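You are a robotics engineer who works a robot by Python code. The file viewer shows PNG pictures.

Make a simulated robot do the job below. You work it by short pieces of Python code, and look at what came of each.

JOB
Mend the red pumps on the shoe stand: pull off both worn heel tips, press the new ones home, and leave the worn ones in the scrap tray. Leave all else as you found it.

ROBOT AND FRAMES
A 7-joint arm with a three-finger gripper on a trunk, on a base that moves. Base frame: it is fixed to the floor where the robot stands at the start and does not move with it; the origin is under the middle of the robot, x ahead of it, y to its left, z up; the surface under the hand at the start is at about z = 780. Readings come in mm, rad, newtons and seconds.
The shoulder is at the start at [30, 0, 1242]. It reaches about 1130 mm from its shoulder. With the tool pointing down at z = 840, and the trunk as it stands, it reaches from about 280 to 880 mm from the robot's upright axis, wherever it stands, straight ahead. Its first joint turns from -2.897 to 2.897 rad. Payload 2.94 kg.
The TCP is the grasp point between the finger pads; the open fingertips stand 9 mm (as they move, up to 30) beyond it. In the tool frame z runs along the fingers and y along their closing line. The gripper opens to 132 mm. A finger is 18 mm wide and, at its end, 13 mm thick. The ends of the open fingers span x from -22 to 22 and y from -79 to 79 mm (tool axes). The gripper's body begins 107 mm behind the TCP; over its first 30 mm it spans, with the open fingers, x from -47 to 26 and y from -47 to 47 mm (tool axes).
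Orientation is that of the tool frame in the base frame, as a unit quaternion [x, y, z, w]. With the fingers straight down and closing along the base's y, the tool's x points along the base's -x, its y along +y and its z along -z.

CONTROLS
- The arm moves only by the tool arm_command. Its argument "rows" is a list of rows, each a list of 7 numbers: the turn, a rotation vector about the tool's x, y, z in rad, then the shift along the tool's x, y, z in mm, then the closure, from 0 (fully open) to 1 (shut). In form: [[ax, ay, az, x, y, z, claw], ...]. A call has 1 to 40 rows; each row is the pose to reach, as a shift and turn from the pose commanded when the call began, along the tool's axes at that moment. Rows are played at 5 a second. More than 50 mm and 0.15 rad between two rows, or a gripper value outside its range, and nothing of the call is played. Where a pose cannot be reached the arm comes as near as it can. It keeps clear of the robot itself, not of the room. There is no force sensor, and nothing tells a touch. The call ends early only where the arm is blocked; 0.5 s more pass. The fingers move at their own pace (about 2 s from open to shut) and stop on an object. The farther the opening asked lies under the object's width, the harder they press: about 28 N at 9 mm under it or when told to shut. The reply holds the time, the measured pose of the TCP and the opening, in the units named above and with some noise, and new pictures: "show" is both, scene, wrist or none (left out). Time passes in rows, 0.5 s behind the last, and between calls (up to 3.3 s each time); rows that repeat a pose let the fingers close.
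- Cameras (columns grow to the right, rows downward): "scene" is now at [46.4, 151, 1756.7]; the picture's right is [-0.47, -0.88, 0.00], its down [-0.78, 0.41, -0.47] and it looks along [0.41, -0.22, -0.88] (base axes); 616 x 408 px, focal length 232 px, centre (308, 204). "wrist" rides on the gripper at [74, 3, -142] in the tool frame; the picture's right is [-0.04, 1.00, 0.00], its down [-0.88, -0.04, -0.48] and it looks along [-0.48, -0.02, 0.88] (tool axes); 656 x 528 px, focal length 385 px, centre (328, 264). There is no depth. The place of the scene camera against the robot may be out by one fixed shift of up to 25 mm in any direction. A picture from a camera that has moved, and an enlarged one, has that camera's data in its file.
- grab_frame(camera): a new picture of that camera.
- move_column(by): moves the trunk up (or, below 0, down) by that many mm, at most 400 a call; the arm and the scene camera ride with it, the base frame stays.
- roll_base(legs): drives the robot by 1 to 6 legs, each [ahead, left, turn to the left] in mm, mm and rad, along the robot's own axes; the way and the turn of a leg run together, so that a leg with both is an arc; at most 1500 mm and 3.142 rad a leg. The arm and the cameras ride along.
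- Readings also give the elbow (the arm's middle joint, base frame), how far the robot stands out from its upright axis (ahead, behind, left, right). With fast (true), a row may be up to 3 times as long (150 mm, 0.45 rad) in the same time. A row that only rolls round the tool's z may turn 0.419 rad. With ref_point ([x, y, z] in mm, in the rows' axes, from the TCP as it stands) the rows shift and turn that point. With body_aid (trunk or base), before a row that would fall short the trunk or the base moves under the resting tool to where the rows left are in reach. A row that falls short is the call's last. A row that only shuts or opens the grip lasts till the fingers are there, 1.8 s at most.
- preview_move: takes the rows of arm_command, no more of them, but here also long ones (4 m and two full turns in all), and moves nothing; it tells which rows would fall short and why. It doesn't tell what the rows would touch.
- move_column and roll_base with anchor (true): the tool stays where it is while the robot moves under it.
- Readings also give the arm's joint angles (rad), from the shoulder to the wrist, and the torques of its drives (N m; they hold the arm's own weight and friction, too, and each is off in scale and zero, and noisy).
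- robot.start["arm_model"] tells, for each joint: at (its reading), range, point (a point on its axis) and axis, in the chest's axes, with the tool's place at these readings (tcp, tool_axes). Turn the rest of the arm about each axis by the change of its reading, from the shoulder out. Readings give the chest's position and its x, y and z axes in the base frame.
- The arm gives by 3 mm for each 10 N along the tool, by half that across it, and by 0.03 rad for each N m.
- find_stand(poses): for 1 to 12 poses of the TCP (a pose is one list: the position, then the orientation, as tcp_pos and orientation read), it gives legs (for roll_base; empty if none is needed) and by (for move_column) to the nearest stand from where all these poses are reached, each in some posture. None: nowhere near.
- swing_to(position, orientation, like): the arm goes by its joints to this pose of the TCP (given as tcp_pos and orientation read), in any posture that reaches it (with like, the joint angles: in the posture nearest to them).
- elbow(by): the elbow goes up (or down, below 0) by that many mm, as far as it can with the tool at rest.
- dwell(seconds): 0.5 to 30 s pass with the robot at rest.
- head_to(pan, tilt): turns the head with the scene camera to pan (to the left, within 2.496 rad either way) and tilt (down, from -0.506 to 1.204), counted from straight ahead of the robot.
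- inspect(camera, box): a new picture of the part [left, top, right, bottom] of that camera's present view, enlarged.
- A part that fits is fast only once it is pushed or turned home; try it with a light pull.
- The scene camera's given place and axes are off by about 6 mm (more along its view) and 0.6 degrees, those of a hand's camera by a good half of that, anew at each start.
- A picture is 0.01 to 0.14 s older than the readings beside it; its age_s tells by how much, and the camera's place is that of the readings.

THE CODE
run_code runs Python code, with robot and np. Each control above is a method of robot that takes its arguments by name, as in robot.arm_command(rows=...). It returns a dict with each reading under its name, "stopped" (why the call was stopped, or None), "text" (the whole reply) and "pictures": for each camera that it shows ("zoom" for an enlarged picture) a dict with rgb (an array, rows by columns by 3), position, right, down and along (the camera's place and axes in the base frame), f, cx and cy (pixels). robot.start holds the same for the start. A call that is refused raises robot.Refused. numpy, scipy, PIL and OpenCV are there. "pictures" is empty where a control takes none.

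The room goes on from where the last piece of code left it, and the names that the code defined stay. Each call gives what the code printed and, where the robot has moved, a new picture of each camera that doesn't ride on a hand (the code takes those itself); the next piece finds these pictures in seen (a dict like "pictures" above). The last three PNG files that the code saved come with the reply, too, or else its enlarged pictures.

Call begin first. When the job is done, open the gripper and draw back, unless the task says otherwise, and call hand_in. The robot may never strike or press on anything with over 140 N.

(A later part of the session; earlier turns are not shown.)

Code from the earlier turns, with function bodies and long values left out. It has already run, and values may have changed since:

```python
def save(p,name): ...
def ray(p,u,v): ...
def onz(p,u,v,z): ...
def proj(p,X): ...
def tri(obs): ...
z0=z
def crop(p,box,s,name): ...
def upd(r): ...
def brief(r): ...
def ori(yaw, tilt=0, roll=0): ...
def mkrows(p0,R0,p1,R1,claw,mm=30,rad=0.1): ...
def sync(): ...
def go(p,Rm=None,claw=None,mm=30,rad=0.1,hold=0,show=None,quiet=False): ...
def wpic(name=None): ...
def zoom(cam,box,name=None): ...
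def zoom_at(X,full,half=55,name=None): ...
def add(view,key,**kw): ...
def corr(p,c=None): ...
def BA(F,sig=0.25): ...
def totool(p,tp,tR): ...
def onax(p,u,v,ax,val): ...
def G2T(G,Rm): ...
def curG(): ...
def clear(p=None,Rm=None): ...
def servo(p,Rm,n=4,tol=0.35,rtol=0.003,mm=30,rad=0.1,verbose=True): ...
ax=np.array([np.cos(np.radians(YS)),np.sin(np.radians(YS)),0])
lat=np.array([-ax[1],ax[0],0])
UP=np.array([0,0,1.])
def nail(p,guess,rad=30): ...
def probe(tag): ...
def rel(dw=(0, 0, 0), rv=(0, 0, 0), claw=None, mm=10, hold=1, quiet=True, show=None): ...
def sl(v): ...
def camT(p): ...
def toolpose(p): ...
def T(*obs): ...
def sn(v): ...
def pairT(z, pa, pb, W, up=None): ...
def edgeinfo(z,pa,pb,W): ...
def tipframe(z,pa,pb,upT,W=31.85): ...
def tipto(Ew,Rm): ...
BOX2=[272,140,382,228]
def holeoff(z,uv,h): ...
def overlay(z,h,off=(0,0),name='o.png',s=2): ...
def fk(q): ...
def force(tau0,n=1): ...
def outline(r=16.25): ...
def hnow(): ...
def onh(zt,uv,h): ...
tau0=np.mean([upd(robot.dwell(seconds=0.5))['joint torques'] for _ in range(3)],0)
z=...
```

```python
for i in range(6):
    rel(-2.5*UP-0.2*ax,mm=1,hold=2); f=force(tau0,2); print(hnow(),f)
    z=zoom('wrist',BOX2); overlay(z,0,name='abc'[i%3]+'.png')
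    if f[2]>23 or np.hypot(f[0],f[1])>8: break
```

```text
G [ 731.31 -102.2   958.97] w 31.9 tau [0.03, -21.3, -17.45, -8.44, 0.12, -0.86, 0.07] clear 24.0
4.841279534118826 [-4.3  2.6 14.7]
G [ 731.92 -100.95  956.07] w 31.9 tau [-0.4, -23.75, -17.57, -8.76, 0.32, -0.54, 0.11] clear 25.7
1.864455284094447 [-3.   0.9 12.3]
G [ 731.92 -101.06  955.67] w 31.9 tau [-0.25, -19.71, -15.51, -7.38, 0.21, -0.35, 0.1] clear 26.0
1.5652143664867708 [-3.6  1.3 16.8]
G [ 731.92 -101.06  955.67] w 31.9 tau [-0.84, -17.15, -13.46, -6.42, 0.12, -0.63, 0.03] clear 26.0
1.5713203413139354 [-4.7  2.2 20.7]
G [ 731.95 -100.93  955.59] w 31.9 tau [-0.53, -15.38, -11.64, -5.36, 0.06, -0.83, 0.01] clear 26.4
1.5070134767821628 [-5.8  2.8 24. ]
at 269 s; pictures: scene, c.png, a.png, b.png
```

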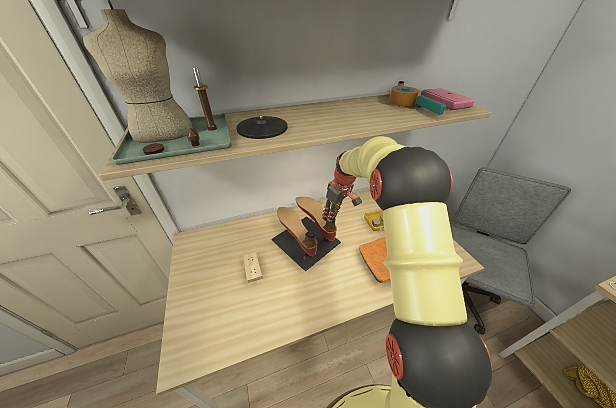

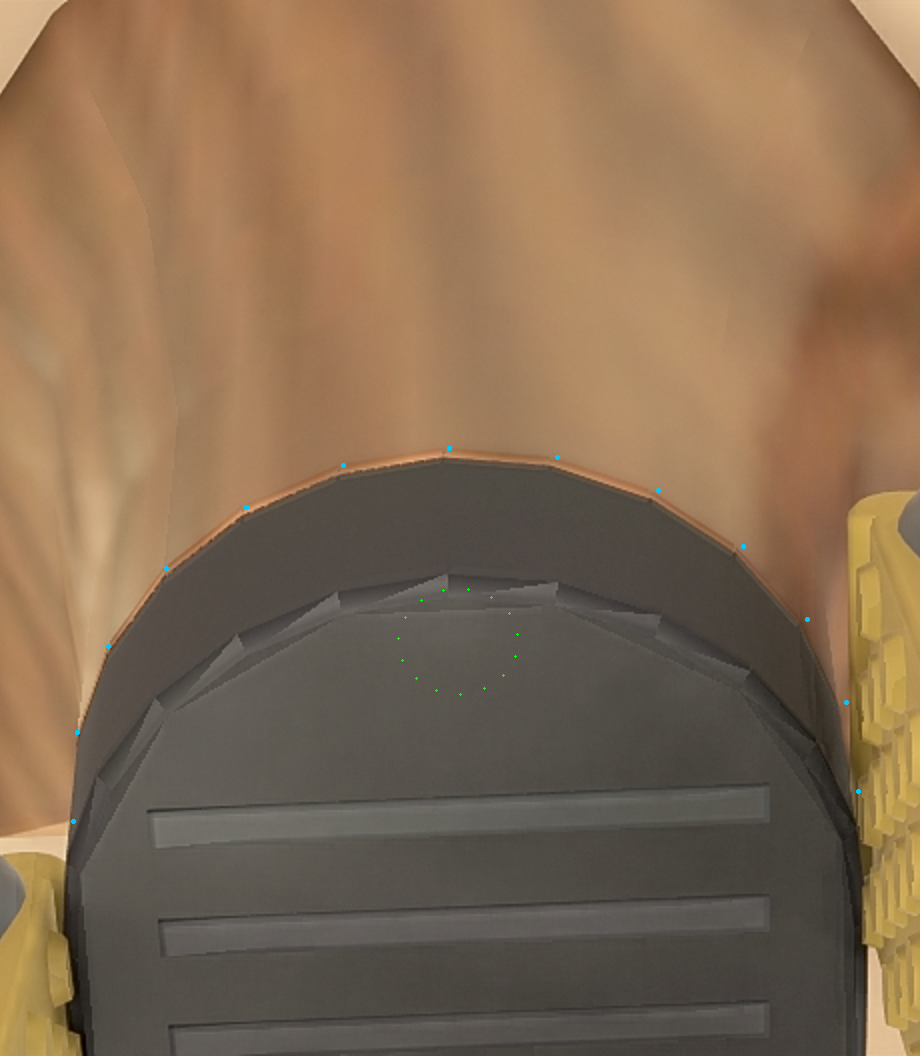

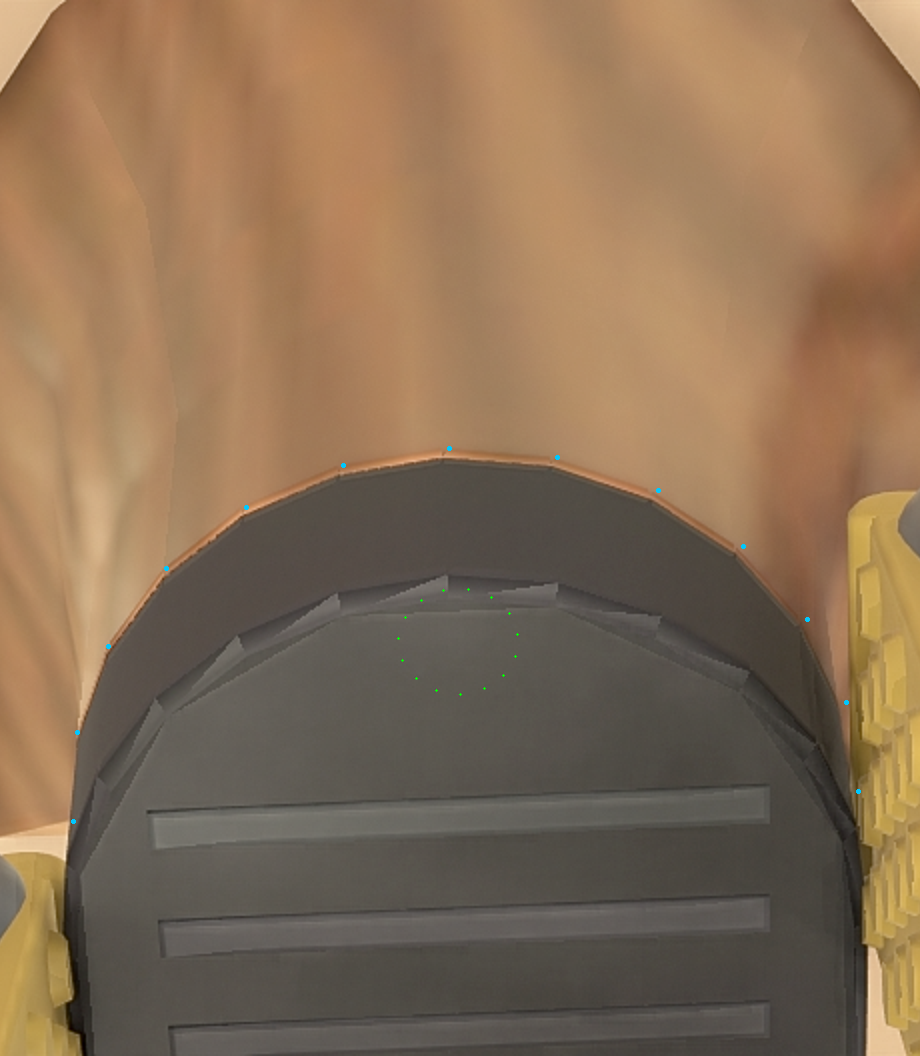

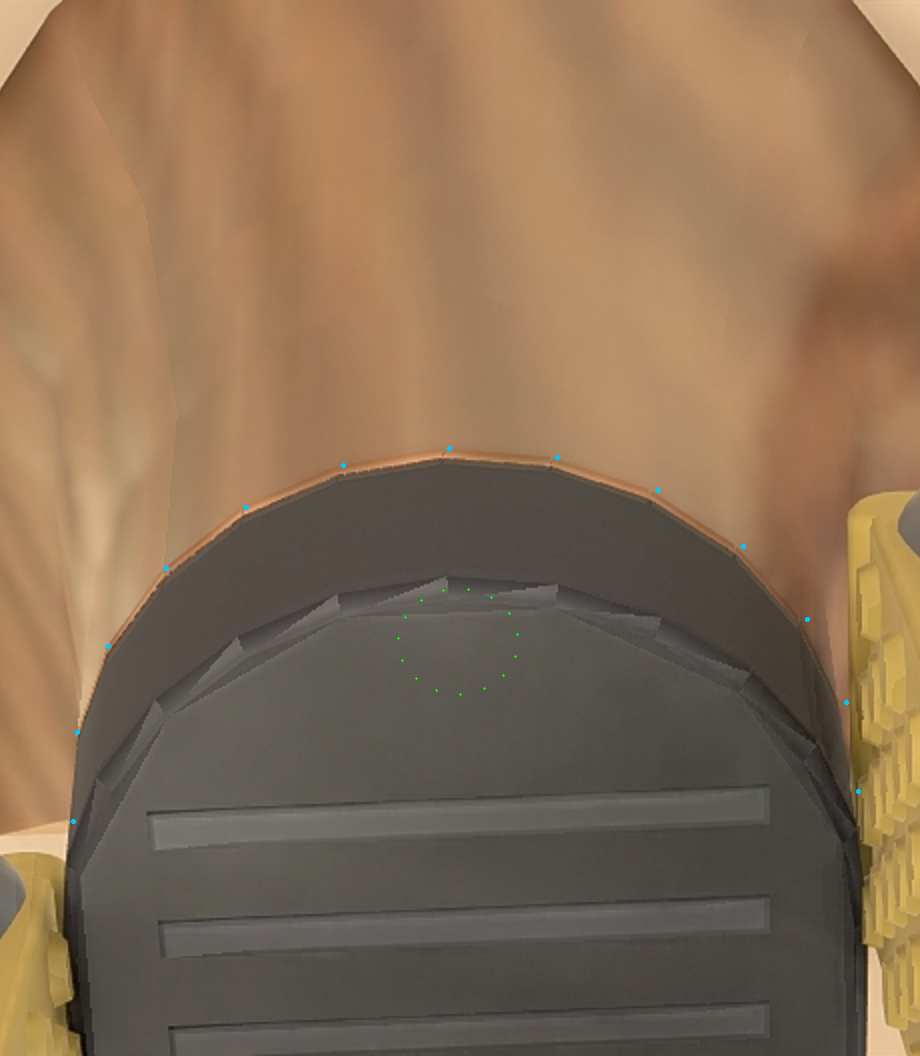

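```python
rel(11*UP+0.8*ax,mm=2,hold=1); f=force(tau0,2); print(f)
for i in range(6):
    rel(2*UP,mm=1,hold=1); f=force(tau0,2); print(f)
    if f[2]<-3.5: break
z=zoom('wrist',BOX2); overlay(z,0,name='a.png')
rel(-15*UP,mm=2,hold=2); f=force(tau0,2); print(f)
rel(max(0,(f[2]-2)*0.62)*UP,mm=2,hold=1); print(force(tau0,2))
z=zoom('wrist',BOX2); overlay(z,0,name='b.png')
rel(claw=0.62,hold=5)
rel(12*UP-3*ax,mm=4)
rel(15*UP-45*ax,mm=10)
p=wpic('c.png')
```

```text
G [ 732.05 -100.94  955.59] w 31.9 tau [-0.8, -26.84, -20.51, -10.14, 0.31, -0.35, 0.1] clear 26.4
[-1.8  0.1  7.1]
G [ 731.95 -100.94  955.59] w 31.9 tau [-0.21, -30.68, -23.5, -11.92, 0.4, 0.03, 0.07] clear 26.4
[-0.2 -0.4  0.7]
G [ 732.01 -100.91  955.67] w 31.9 tau [-1.32, -32.94, -25.72, -13.31, 0.95, -0.29, 0.01] clear 25.9
[-1.7 -1.8 -2.3]
G [ 732.01 -100.91  955.67] w 31.9 tau [-0.61, -37.05, -29.61, -15.94, 0.7, -0.76, 0.09] clear 25.9
[-0.9  0.  -8.5]
G [ 732.07 -100.99  955.68] w 31.9 tau [-0.66, -21.27, -18.0, -9.95, 0.34, -1.88, 0.09] clear 26.3
[-7.5  4.3 15.5]
G [ 732.01 -101.01  955.67] w 31.9 tau [1.66, -31.31, -24.58, -13.14, 0.17, -1.08, 0.06] clear 25.9
[-1.   2.1  2.3]
G [ 731.27 -100.29  951.98] w 50.4 tau [0.91, -30.75, -24.52, -12.83, 0.24, -0.17, 0.02] clear 29.7
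G [ 728.47 -102.69  964.68] w 50.4 tau [0.34, -30.21, -24.25, -12.75, 0.18, -0.01, -0.01] clear 22.5
G [ 689.62 -124.68  978.69] w 50.4 tau [-0.31, -28.1, -23.73, -12.38, 0.24, -0.14, 0.08] clear 51.7
at 283 s; pictures: scene, a.png, b.png, c.png
```

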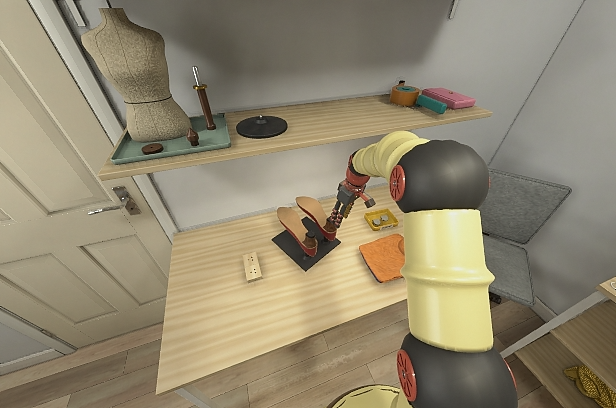

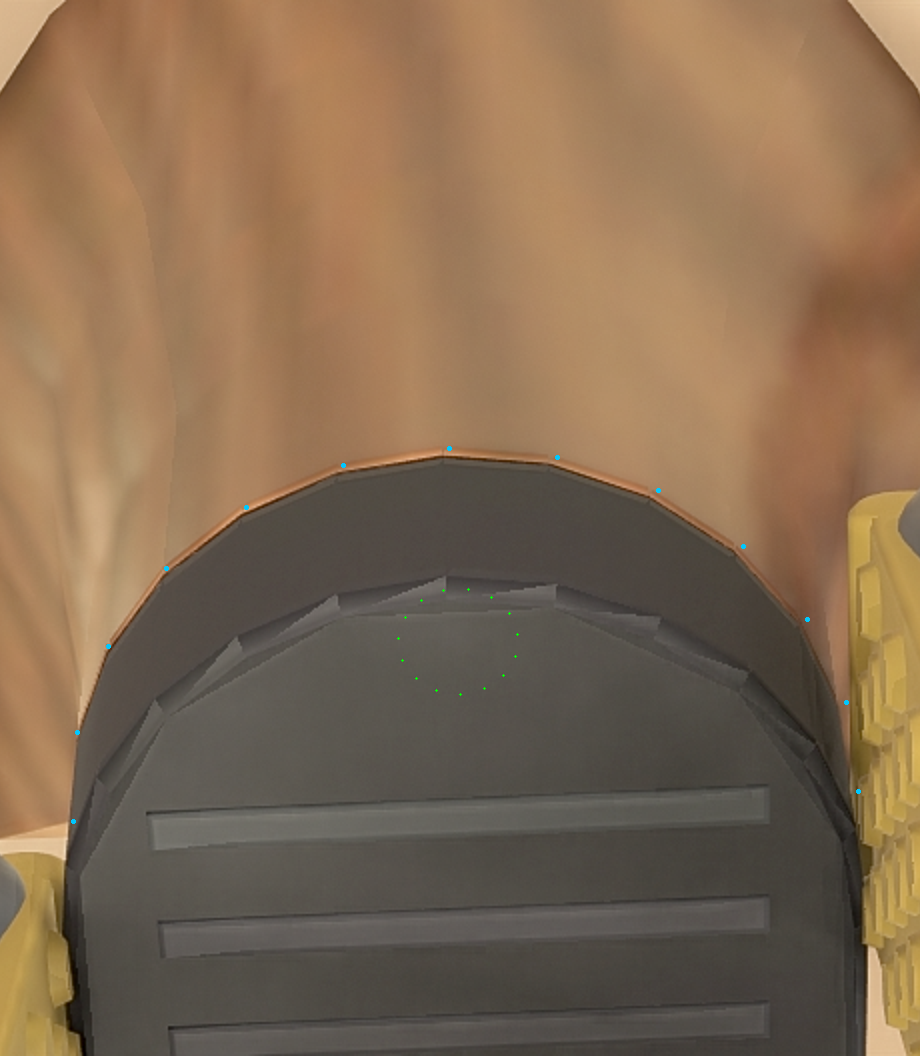

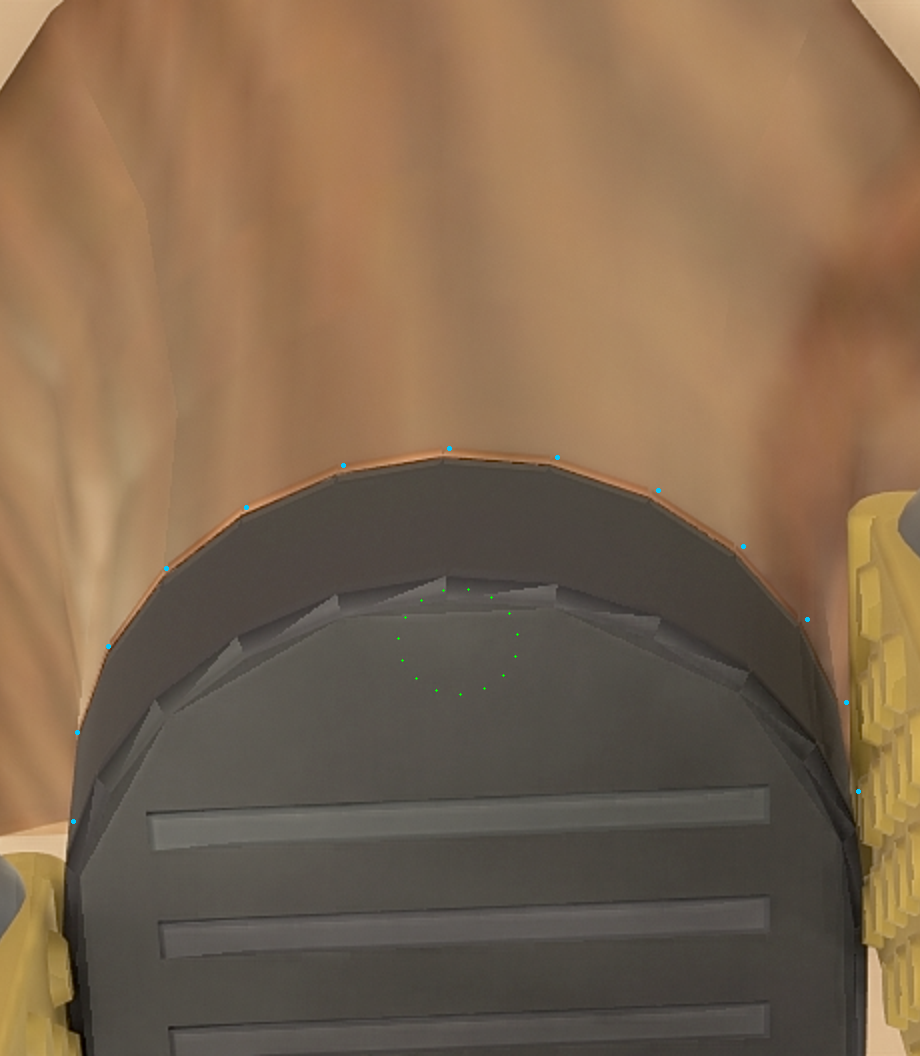

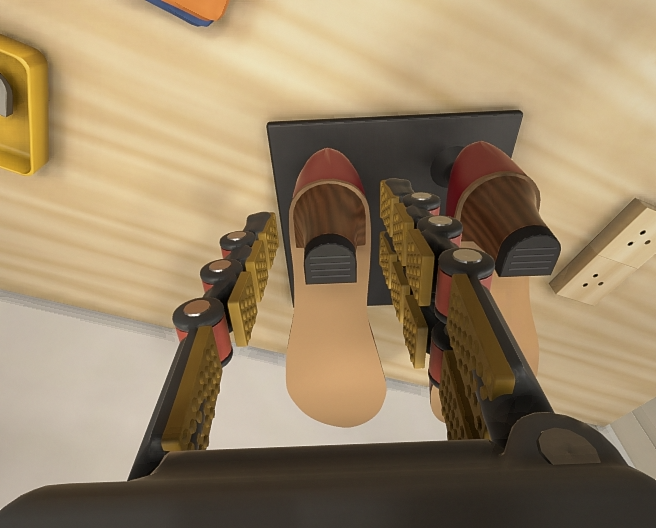

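```python
sync()
go([610,-120,1020],ori(20,25),quiet=True)
go([575,-70,980],ori(5,55),claw=0.0,hold=4)
p=wpic('a.png'); zoom_at([668,0,951],corr(p),half=55,name='b.png'); zoom_at([726,-104,951],corr(p),half=55,name='c.png')
```

```text
t 288.0 tcp [576.4, -70.9, 981.0] z-axis [0.814, 0.077, -0.576] yaw 5.2 w 131.4 stopped None
   q [0.274, -0.684, 1.33, 1.747, 2.082, 0.344, -2.325] tau [0.85, -11.23, -22.96, -11.81, 0.66, 1.62, 0.22] elbow [52.7, -7.6, 1414.8]
at 288 s; pictures: scene, a.png, b.png, c.png
```

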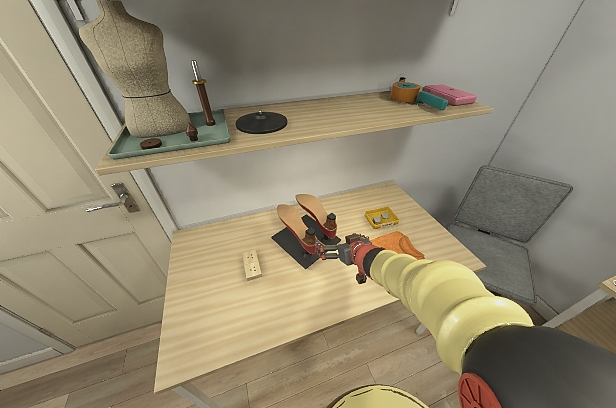

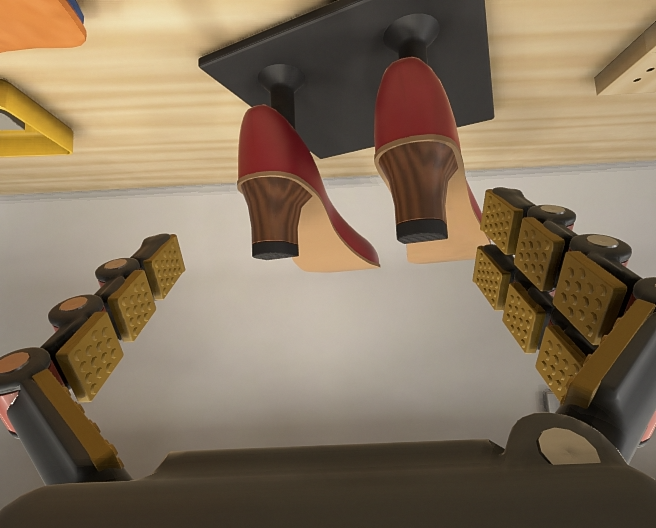

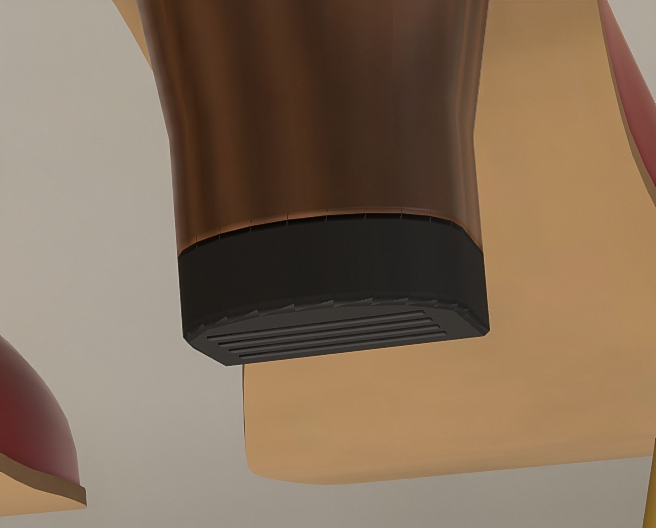

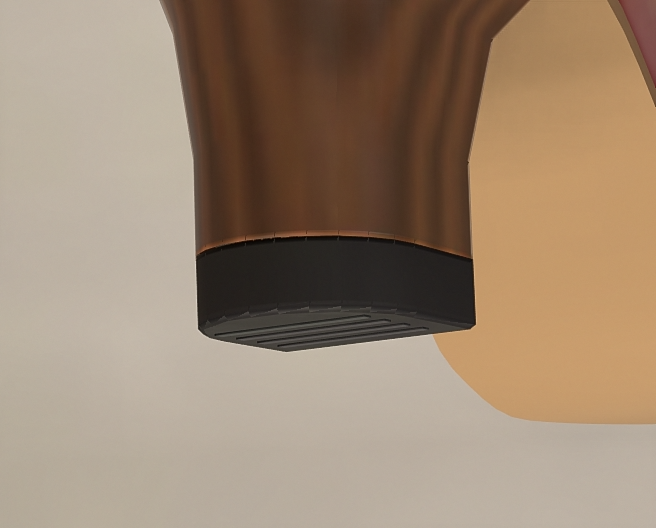

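```python
sync()
go([520,-130,1060],ori(3,30),quiet=True)
go([457,-279,1060],ori(0,0),hold=1)
r=upd(robot.move_column(by=150,anchor=True)); brief(r)
r=upd(robot.head_to(pan=-0.487,tilt=1.079))
r=robot.inspect(camera='scene',box=[190,100,400,230]); save(r['pictures']['zoom'],'a.png')
save(z0,'b.png')
```

```text
t 292.0 tcp [455.6, -277.5, 1059.4] z-axis [-0.002, 0.0, -1.0] yaw -0.2 w 131.4 stopped None
   q [0.579, 0.117, 0.192, 1.834, 0.0, 0.998, -0.574] tau [0.22, -20.79, -19.31, -11.62, 0.0, 0.21, 0.02] elbow [140.8, -72.2, 1518.2]
t 294.8 tcp [455.8, -277.1, 1058.9] z-axis [-0.002, 0.002, -1.0] yaw -0.2 w 131.4 stopped None
   q [0.578, 0.269, 0.295, 1.909, 0.0, 0.67, -0.574] tau [0.88, -22.91, -19.23, -9.69, 0.21, 0.15, 0.02] elbow [209.4, -114.7, 1624.7]
at 296 s; pictures: scene, a.png, b.png
```

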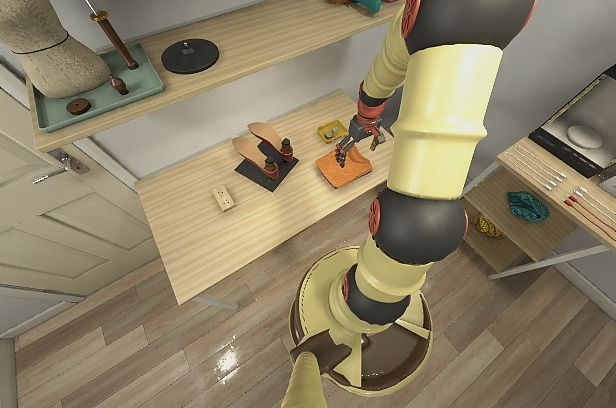

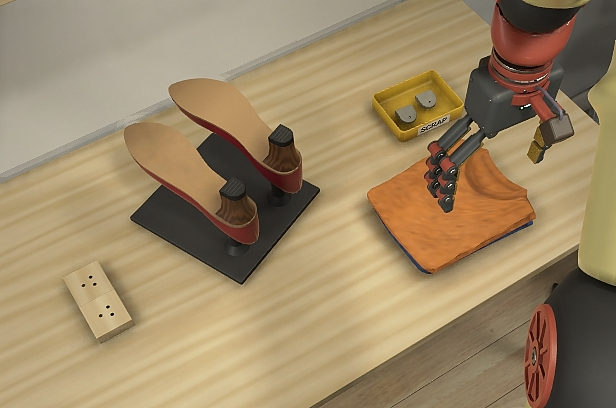

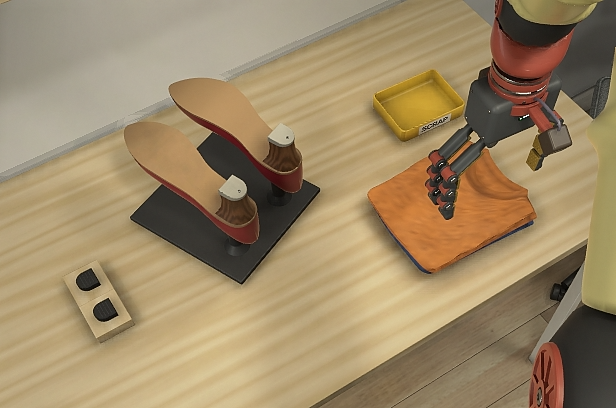

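Request:
hand_in()

```text
Handed in.
```

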